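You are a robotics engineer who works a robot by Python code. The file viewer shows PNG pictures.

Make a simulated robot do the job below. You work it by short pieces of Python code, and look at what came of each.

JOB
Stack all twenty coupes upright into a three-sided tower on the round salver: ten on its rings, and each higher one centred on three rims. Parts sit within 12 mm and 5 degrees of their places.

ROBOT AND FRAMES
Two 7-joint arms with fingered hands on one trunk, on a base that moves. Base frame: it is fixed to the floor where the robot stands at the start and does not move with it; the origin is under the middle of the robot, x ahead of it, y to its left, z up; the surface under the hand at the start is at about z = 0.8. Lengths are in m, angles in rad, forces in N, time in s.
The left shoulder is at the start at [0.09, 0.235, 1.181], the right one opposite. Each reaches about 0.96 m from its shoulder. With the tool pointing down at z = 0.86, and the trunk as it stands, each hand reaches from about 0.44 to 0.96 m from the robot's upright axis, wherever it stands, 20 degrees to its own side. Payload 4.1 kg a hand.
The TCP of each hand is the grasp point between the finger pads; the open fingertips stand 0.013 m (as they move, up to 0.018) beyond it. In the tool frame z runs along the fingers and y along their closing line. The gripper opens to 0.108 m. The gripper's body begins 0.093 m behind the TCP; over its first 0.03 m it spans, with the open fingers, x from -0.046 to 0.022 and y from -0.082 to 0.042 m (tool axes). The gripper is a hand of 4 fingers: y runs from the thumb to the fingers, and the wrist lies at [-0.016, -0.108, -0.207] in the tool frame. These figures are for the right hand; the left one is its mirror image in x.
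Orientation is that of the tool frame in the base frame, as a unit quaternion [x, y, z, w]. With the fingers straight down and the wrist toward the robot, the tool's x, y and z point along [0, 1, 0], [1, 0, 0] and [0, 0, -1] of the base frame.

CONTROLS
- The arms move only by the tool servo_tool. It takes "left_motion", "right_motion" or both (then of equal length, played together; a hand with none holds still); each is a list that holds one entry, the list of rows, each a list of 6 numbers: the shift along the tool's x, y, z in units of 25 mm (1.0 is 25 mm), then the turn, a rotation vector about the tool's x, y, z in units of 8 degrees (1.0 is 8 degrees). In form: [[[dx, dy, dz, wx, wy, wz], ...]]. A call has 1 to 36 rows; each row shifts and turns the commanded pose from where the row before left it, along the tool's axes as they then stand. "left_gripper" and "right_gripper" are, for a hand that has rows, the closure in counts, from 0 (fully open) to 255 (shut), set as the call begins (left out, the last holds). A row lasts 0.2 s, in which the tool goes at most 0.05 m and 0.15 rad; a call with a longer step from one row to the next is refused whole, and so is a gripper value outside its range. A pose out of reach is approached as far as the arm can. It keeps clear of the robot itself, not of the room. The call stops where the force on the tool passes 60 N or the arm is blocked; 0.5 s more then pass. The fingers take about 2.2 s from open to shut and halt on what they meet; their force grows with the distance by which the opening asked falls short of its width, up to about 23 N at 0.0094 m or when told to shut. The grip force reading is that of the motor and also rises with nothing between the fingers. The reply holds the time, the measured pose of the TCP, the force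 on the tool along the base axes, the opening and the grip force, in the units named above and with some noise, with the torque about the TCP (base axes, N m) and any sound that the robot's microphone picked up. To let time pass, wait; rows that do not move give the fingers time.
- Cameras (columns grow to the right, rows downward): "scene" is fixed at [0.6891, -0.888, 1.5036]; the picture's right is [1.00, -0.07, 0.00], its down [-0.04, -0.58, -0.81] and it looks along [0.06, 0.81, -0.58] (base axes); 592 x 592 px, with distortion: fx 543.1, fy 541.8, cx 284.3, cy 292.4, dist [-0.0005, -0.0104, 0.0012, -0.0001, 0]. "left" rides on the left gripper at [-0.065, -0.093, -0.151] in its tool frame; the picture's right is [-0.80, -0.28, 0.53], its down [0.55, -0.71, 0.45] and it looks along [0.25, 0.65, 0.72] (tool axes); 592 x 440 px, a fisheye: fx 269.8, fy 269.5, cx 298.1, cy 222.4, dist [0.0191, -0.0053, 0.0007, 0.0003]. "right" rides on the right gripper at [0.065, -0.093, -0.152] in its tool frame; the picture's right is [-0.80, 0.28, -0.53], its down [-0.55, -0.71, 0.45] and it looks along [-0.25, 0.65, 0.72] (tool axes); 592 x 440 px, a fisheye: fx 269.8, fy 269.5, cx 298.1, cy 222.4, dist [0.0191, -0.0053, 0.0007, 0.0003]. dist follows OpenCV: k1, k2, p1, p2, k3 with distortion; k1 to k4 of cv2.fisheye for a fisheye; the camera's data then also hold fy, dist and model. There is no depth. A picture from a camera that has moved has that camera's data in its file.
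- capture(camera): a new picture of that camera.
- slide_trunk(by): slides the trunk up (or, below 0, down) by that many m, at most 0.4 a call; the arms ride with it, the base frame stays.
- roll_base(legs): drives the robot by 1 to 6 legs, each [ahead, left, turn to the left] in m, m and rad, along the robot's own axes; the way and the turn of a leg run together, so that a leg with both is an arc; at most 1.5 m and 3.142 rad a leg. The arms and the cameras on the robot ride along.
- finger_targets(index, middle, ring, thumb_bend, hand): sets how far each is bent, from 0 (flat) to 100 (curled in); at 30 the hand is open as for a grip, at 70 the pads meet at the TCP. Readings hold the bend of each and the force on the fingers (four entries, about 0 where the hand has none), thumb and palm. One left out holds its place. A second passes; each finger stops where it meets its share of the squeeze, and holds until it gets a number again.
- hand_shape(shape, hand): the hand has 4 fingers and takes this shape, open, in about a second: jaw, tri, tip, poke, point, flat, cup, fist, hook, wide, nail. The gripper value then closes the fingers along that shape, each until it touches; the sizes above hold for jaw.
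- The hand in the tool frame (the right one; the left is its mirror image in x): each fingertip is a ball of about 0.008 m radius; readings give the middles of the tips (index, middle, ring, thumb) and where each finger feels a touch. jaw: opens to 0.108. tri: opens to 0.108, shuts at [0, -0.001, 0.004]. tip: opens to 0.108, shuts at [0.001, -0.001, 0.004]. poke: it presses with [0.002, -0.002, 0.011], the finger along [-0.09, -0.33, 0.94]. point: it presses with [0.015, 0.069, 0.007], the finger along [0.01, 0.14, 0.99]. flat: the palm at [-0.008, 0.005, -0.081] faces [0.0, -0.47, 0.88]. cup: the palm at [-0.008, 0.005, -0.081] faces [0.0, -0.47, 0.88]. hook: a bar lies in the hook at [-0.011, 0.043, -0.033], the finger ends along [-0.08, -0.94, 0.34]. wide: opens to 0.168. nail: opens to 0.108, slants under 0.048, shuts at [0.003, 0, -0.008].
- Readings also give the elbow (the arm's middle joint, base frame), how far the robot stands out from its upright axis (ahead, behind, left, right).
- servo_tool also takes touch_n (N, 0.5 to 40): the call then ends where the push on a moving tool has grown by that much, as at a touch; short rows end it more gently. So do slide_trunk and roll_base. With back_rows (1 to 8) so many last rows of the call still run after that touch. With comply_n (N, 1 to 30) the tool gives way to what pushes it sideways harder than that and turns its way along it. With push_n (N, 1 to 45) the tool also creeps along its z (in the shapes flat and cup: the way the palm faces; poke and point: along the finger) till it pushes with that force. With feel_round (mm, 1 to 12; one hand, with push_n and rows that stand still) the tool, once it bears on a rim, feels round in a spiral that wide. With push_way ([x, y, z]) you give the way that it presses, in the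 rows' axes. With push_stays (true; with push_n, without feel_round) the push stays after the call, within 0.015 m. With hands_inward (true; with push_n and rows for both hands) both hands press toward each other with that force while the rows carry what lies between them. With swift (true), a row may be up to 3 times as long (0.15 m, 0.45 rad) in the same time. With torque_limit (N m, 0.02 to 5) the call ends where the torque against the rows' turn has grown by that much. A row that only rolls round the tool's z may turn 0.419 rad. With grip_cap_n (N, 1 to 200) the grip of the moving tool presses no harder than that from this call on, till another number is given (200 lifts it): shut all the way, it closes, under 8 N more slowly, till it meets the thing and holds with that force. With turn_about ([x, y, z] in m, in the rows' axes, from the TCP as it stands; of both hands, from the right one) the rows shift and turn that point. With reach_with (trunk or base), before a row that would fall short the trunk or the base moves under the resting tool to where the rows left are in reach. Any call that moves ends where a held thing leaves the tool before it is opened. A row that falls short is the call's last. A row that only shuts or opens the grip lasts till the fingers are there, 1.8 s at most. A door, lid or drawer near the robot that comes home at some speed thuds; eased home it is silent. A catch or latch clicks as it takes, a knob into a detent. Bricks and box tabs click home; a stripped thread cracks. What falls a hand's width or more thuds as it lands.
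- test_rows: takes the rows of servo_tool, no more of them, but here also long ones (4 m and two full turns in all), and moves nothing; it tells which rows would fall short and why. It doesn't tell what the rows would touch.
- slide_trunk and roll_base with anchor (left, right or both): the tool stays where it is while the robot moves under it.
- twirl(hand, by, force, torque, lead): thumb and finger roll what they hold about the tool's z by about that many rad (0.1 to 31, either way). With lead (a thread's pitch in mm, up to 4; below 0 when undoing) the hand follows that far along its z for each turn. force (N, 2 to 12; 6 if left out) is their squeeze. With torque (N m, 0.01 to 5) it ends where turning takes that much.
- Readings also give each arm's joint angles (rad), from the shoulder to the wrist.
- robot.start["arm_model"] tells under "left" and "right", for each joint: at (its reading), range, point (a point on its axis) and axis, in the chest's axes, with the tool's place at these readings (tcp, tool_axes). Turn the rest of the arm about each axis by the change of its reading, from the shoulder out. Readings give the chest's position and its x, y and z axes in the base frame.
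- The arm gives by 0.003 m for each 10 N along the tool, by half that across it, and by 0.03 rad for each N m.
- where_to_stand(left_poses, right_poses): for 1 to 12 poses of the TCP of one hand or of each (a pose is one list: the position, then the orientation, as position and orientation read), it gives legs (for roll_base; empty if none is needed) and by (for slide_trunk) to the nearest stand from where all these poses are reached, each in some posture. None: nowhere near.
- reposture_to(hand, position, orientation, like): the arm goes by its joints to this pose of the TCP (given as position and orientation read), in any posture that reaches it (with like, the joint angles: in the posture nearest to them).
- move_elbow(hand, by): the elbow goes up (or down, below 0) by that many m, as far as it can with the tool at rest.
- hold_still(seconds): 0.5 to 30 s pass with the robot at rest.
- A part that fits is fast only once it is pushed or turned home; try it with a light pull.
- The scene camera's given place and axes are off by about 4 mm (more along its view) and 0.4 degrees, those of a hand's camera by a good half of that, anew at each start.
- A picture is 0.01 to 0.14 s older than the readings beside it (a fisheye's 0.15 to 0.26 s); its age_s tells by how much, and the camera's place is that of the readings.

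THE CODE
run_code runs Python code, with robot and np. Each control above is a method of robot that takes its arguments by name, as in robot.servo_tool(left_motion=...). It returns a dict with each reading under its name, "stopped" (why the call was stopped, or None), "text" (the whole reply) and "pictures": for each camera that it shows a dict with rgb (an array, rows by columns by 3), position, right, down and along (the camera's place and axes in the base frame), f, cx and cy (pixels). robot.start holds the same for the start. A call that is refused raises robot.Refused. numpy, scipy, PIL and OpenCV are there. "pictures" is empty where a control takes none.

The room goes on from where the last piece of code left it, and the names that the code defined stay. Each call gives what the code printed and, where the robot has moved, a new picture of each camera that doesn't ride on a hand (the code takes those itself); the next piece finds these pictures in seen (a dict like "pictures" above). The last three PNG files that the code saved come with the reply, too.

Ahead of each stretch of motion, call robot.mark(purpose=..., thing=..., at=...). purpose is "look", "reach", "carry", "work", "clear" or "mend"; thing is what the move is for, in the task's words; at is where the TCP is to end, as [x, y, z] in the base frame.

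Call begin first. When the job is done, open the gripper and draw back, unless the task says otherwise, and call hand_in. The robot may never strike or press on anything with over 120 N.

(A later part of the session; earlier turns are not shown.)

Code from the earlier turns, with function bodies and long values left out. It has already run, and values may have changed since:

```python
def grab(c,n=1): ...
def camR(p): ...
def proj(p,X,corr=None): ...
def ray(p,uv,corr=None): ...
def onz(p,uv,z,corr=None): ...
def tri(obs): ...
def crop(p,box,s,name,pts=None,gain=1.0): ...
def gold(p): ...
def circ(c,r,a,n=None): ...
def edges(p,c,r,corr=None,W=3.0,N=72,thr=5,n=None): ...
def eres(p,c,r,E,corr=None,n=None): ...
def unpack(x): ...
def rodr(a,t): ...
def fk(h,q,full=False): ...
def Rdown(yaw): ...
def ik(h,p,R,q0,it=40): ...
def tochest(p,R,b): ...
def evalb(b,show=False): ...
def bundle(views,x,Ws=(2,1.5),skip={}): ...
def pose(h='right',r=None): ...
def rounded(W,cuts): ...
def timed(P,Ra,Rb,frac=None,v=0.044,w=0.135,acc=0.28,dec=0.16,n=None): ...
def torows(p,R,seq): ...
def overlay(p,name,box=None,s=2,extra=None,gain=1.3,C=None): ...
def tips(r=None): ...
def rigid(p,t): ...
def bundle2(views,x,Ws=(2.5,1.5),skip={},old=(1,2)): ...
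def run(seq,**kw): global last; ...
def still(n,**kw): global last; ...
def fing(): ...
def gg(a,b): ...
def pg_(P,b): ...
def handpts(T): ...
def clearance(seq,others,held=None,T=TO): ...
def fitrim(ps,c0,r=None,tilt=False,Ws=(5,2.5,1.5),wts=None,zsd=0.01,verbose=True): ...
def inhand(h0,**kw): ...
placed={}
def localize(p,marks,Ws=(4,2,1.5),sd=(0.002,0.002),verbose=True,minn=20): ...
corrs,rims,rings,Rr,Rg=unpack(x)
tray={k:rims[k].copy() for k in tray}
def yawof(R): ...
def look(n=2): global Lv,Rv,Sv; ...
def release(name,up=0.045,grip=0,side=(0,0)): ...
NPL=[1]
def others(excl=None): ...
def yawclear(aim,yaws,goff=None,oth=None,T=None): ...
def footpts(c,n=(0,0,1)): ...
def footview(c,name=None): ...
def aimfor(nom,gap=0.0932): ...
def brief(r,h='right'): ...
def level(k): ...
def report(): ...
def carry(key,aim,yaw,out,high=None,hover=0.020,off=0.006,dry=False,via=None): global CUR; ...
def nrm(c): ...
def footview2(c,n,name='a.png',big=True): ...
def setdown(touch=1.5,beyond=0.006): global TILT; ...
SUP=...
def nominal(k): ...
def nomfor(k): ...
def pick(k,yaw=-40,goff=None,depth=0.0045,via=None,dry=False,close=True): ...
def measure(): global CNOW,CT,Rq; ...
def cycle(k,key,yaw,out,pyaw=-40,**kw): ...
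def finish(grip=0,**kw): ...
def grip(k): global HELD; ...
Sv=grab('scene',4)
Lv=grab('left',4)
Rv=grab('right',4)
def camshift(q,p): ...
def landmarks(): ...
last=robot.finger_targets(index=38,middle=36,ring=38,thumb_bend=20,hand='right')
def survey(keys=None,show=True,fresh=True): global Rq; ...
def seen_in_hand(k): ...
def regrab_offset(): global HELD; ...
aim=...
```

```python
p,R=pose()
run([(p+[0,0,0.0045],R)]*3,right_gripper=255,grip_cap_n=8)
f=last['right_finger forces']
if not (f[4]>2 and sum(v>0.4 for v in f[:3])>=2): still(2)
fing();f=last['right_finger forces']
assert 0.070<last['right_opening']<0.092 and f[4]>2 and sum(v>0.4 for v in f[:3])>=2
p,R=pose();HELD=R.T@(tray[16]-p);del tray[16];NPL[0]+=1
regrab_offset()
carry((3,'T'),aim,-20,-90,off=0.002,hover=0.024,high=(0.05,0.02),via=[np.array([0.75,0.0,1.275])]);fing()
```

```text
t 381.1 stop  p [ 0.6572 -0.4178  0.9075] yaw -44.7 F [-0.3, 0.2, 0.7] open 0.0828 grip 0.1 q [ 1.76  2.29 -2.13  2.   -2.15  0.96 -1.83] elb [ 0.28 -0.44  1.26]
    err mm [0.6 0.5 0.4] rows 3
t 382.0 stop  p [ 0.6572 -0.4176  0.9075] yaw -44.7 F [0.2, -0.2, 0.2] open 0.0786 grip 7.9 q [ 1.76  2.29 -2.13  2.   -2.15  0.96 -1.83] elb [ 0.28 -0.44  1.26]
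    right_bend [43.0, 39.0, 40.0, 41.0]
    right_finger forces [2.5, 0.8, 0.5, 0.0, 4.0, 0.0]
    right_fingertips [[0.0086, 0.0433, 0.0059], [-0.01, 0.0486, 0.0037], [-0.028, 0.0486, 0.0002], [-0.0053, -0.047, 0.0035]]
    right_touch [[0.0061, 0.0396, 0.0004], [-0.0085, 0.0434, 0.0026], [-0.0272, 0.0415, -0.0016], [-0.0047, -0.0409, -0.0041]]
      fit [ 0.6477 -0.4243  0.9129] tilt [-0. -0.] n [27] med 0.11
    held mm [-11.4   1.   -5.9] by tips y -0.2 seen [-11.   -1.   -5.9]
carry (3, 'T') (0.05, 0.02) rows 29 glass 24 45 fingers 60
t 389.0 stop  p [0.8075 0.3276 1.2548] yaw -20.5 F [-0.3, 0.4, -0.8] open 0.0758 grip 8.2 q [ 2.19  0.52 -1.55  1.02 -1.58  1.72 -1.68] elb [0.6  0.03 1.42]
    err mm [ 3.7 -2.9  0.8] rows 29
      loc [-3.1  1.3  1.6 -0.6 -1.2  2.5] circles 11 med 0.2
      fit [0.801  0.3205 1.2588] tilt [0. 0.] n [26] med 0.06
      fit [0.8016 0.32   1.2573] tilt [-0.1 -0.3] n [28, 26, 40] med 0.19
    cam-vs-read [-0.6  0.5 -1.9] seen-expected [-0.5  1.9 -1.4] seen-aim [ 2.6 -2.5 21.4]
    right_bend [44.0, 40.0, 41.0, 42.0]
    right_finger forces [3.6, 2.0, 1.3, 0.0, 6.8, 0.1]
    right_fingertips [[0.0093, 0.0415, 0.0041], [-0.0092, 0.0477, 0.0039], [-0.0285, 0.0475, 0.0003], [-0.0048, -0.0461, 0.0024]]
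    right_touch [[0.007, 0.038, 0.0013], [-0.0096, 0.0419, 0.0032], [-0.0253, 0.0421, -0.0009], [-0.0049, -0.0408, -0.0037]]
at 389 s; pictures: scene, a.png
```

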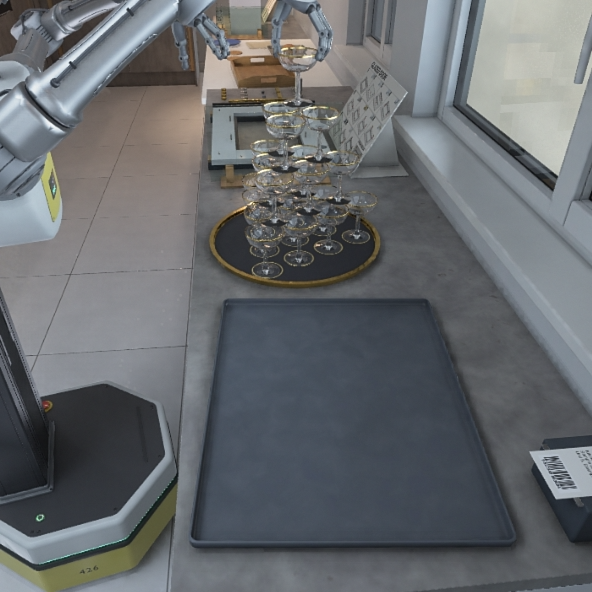

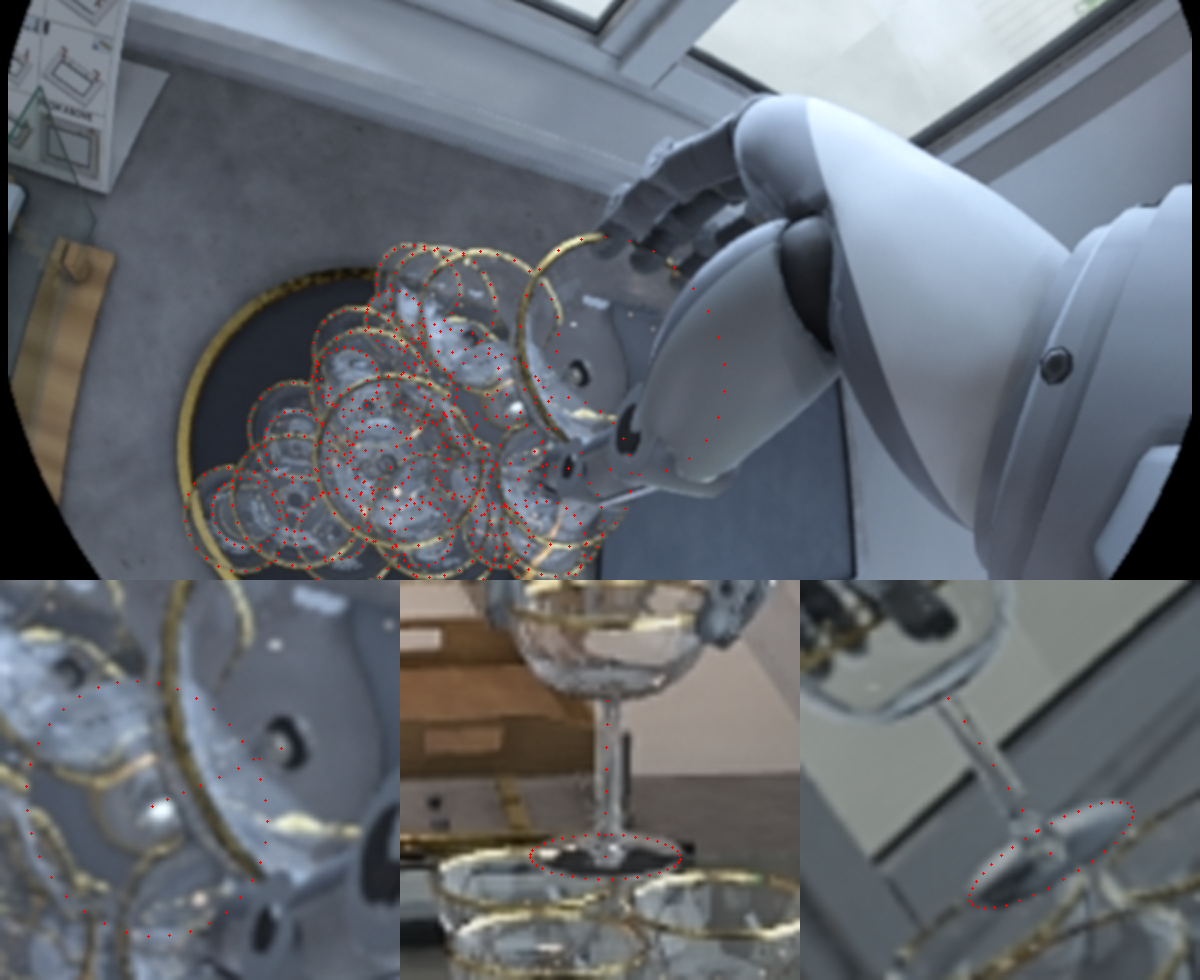

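```python
if finish():
    p,R=pose();pe=np.array([0.66,-0.08,1.22])
    seq=timed(rounded([p,p+[-0.04,-0.13,0.012],pe],[(0.08,0.08)]),R,Rdown(-20),dec=0.2)
    cf=clearance(seq,others())[1];print(cf);assert cf.min()>=20
    t=robot.test_rows(right_motion=[torows(p,R,seq)])['text'];assert t.startswith('every row'),t
    robot.mark(purpose='clear',thing='the finished tower',at=[float(v) for v in pe])
    run(seq)
    look(8)
    crop(Sv,(195,30,395,300),4,'a.png',gain=1.2)
    crop(Rv,(0,60,330,440),3,'b.png',gain=1.3)
    crop(Lv,(260,0,560,340),3,'c.png',gain=1.3)
```

```text
t 391.1 stop stopped in row 8 (right hand): the force on the tool changed p [0.8033 0.3315 1.2331] yaw -20.1 F [0.4, -0.2, 0.2] open 0.0767 grip 8.6 q [ 2.16  0.52 -1.55  1.07 -1.59  1.7  -1.64] elb [0.61 0.03 1.42]
    err mm [-1.5  1.4  6.1] rows 11
    vs expected contact mm [-1.5  1.4 -0.3]
t 397.7 stop  p [0.8051 0.3323 1.2787] yaw -20.1 F [0.2, -0.1, -0.4] open 0.1039 grip 0.1 q [ 2.21  0.5  -1.54  0.96 -1.57  1.74 -1.73] elb [0.6  0.04 1.43]
    err mm [1.8 0.8 0.6] rows 7
      loc [-3.3  2.6  2.3 -1.7 -4.4  0.5] circles 11 med 0.21
     (3, 'T') [0.7988 0.3234 1.2363] change [ 1.3 -0.5  0.4] off aim [-0.3  0.9  0.4]
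      fit [0.7988 0.3234 1.2364] tilt [0.5 0.6] n [48, 19, 53] med 0.18
[32 33 37 47 60 60 60 60 60 60 60 60 60 60 60]
t 401.6 stop  p [ 0.6603 -0.0803  1.2203] yaw -20.0 F [-1.0, -0.5, -0.5] open 0.1039 grip 0.0 q [ 2.18  1.71 -1.47  2.16 -1.52  1.77 -1.74] elb [ 0.47 -0.37  1.36]
    err mm [ 0.3 -0.3  0.3] rows 15
at 402 s; pictures: scene, a.png, b.png, c.png
```

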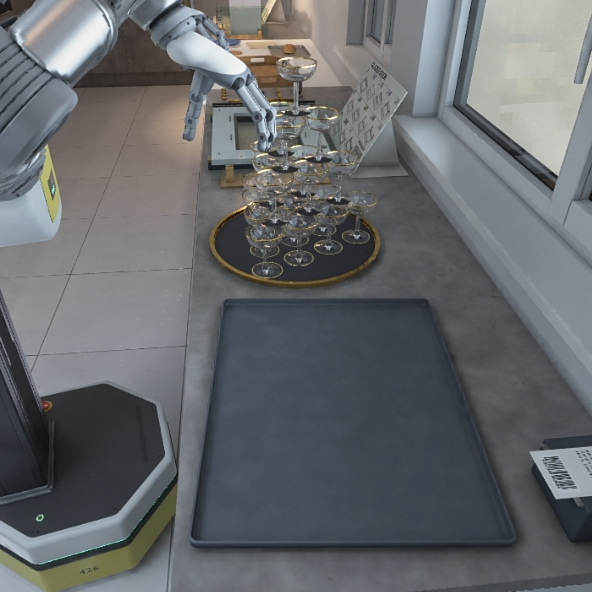

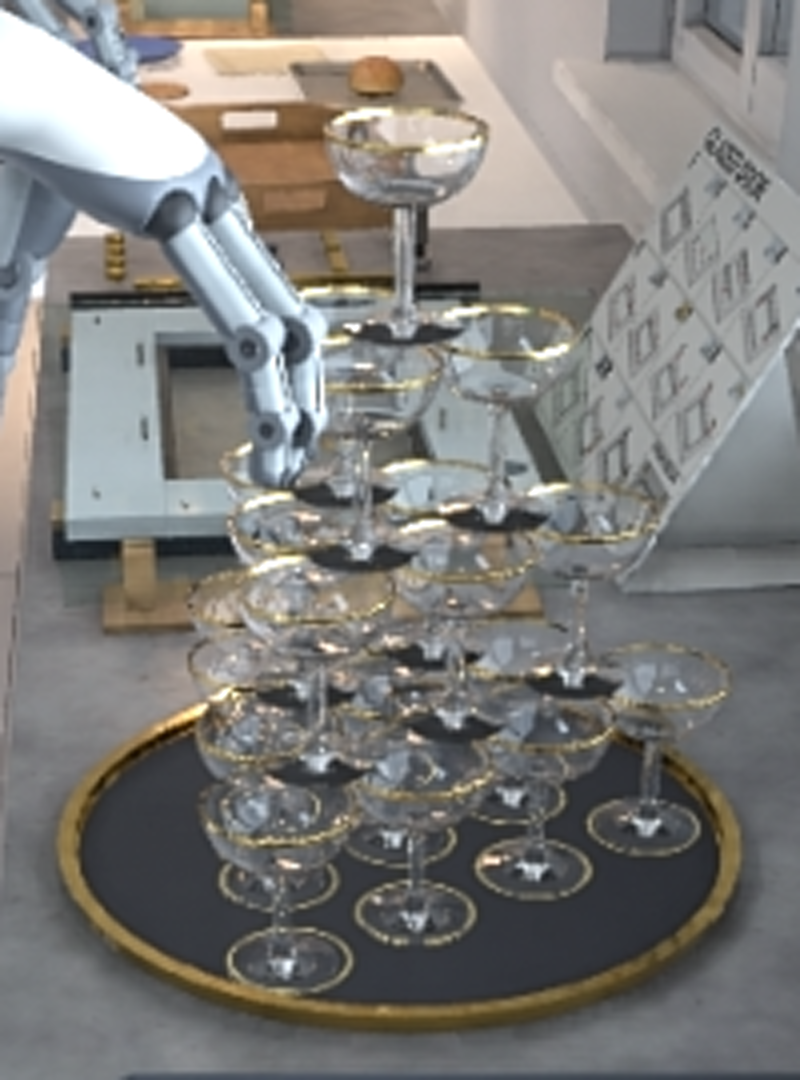

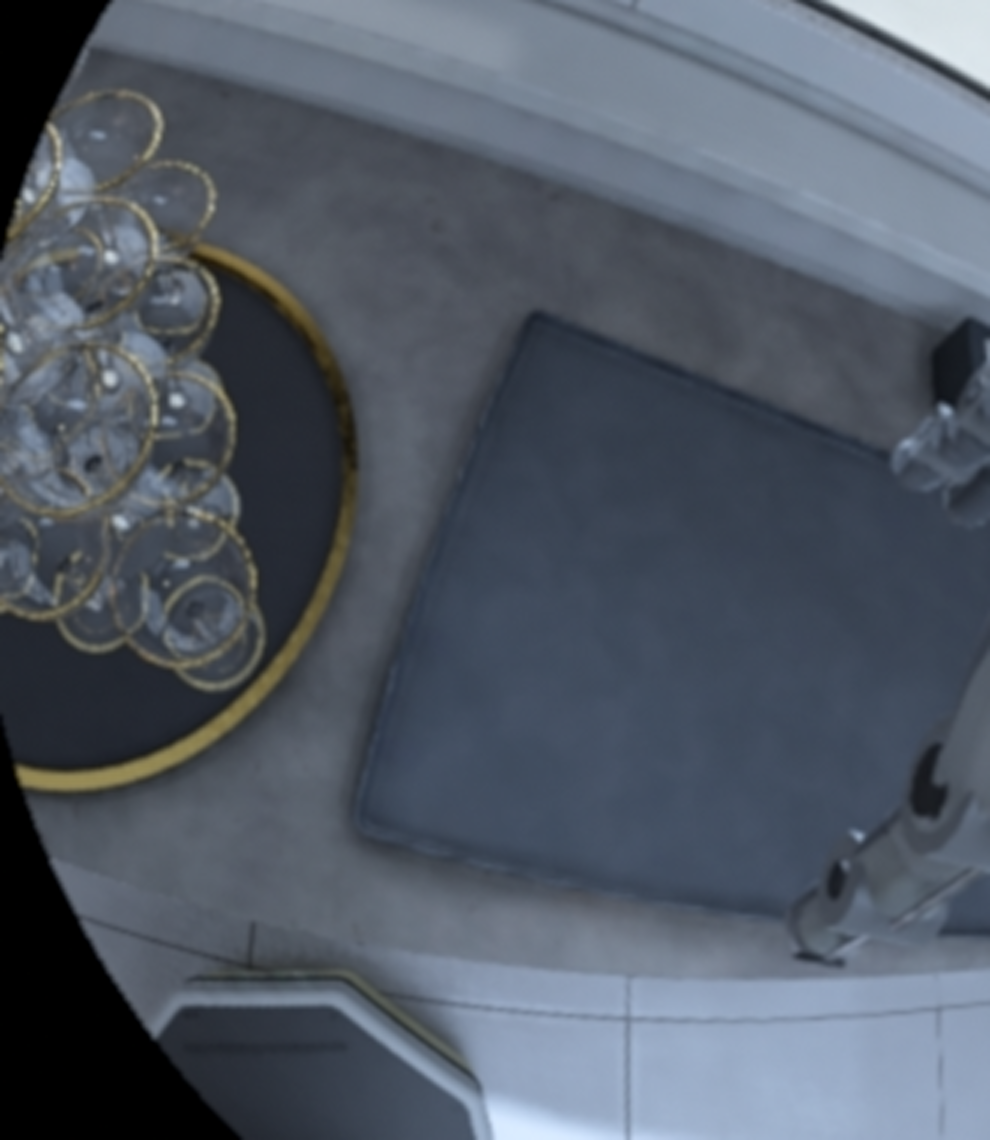

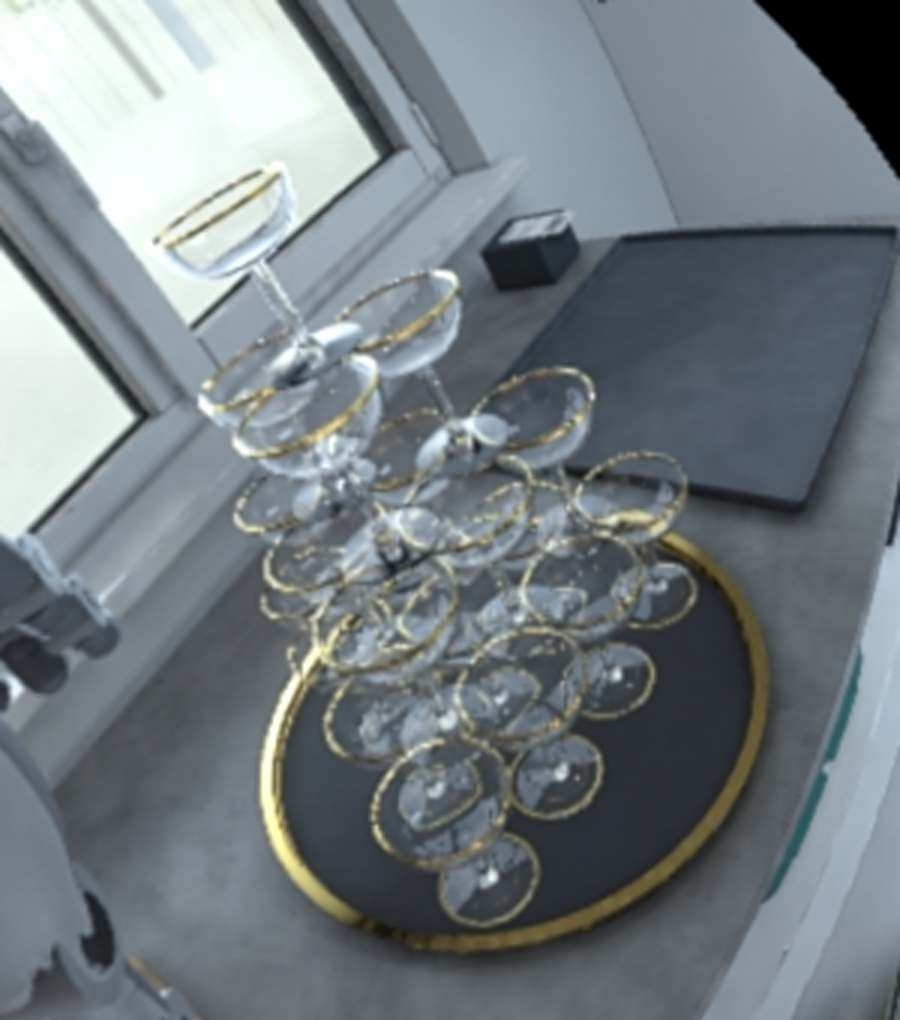

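```python
last=robot.hold_still(seconds=3);brief(last)
look(8);Rq=localize(Rv,landmarks()+[(placed[k],Rr) for k in (6,8,2)])
fin={}
for k,c0 in placed.items():
    c=fitrim([Rq,Lv,Sv],c0,tilt=True,zsd=0.002,Ws=(2,1.5),verbose=False);fin[k]=c
for k,c in fin.items():
    ref=rings[k] if level(k)==0 else np.mean([fin[j][:3] for j in SUP[k]],0)
    print(k,'z',round(c[2],4),'off place mm',round(1000*np.linalg.norm(c[:2]-ref[:2]),1),'off nominal',round(1000*np.linalg.norm(c[:2]-nominal(k)),1),'moved',round(1000*np.linalg.norm(c[:3]-placed[k]),1),'tilt',round(np.degrees(np.hypot(*c[3:])),1))
overlay(Sv,'a.png',(195,30,395,300),4,C=list(placed.values()));
```

```text
t 404.6 stop  p [ 0.6608 -0.0803  1.2195] yaw -19.9 F [0.5, -0.4, -0.1] open 0.1039 grip 0.0 q [ 2.18  1.71 -1.47  2.16 -1.52  1.77 -1.74] elb [ 0.47 -0.37  1.36]
      loc [-3.6 -0.2  3.9  0.7 -1.5  0.7] circles 5 med 0.16
7 z 0.9136 off place mm 3.8 off nominal 3.8 moved 1.3 tilt 0.7
9 z 0.9132 off place mm 1.1 off nominal 1.1 moved 0.7 tilt 0.9
8 z 0.9136 off place mm 1.4 off nominal 1.4 moved 0.5 tilt 0.5
5 z 0.9148 off place mm 6.0 off nominal 6.0 moved 2.1 tilt 5.1
4 z 0.9181 off place mm 3.6 off nominal 3.6 moved 4.4 tilt 4.0
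1 z 0.9153 off place mm 6.6 off nominal 6.6 moved 1.3 tilt 1.6
0 z 0.9145 off place mm 4.4 off nominal 4.4 moved 0.9 tilt 1.6
2 z 0.9161 off place mm 5.4 off nominal 5.4 moved 2.1 tilt 2.8
6 z 0.9136 off place mm 5.6 off nominal 5.6 moved 1.0 tilt 0.8
3 z 0.9137 off place mm 5.2 off nominal 5.2 moved 0.4 tilt 0.7
(1, 'B') z 1.0213 off place mm 3.2 off nominal 3.5 moved 1.5 tilt 1.1
(1, 'A') z 1.0213 off place mm 1.4 off nominal 1.1 moved 1.3 tilt 0.5
(1, 'C') z 1.0216 off place mm 1.6 off nominal 3.3 moved 2.0 tilt 0.9
(1, 'D') z 1.0208 off place mm 1.9 off nominal 4.0 moved 1.4 tilt 1.8
(1, 'E') z 1.022 off place mm 1.3 off nominal 4.5 moved 0.8 tilt 1.4
(1, 'F') z 1.0212 off place mm 2.5 off nominal 6.6 moved 0.8 tilt 0.1
(2, 'E') z 1.1279 off place mm 0.6 off nominal 2.8 moved 2.0 tilt 0.6
(2, 'A') z 1.1286 off place mm 2.3 off nominal 2.9 moved 2.0 tilt 0.3
(2, 'F') z 1.1284 off place mm 2.3 off nominal 2.2 moved 1.4 tilt 0.7
(3, 'T') z 1.2364 off place mm 1.4 off nominal 1.7 moved 1.9 tilt 1.2
at 405 s; pictures: scene, a.png
```

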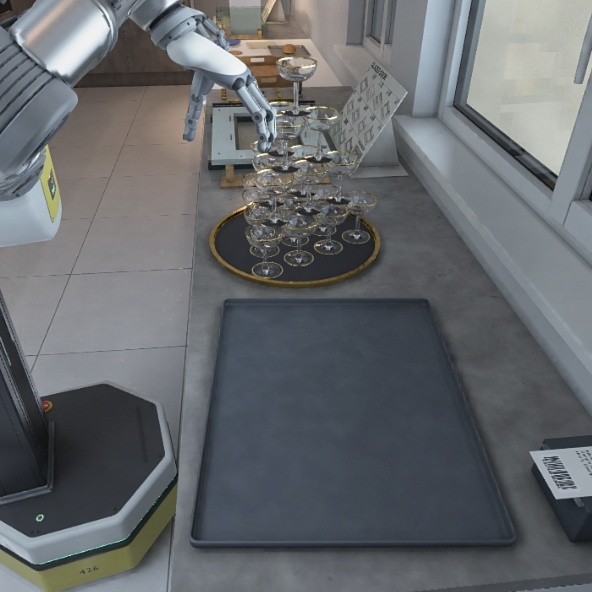

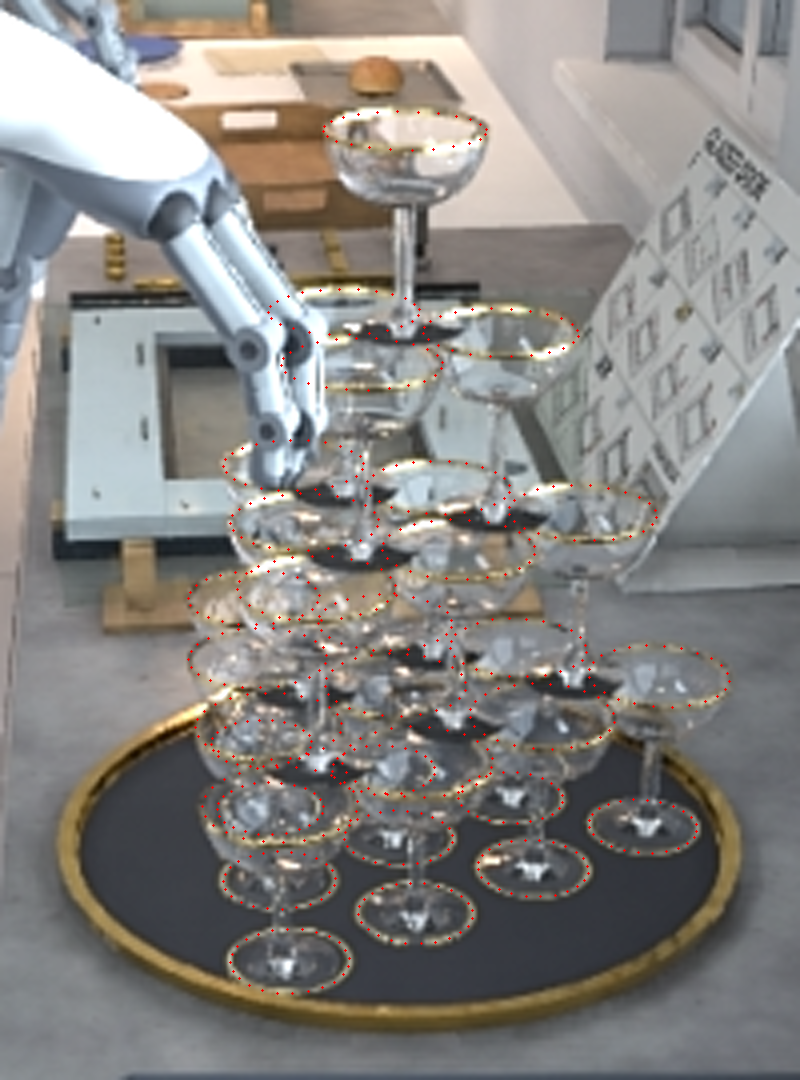

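Request:
hand_in()

```text
Handed in.
```

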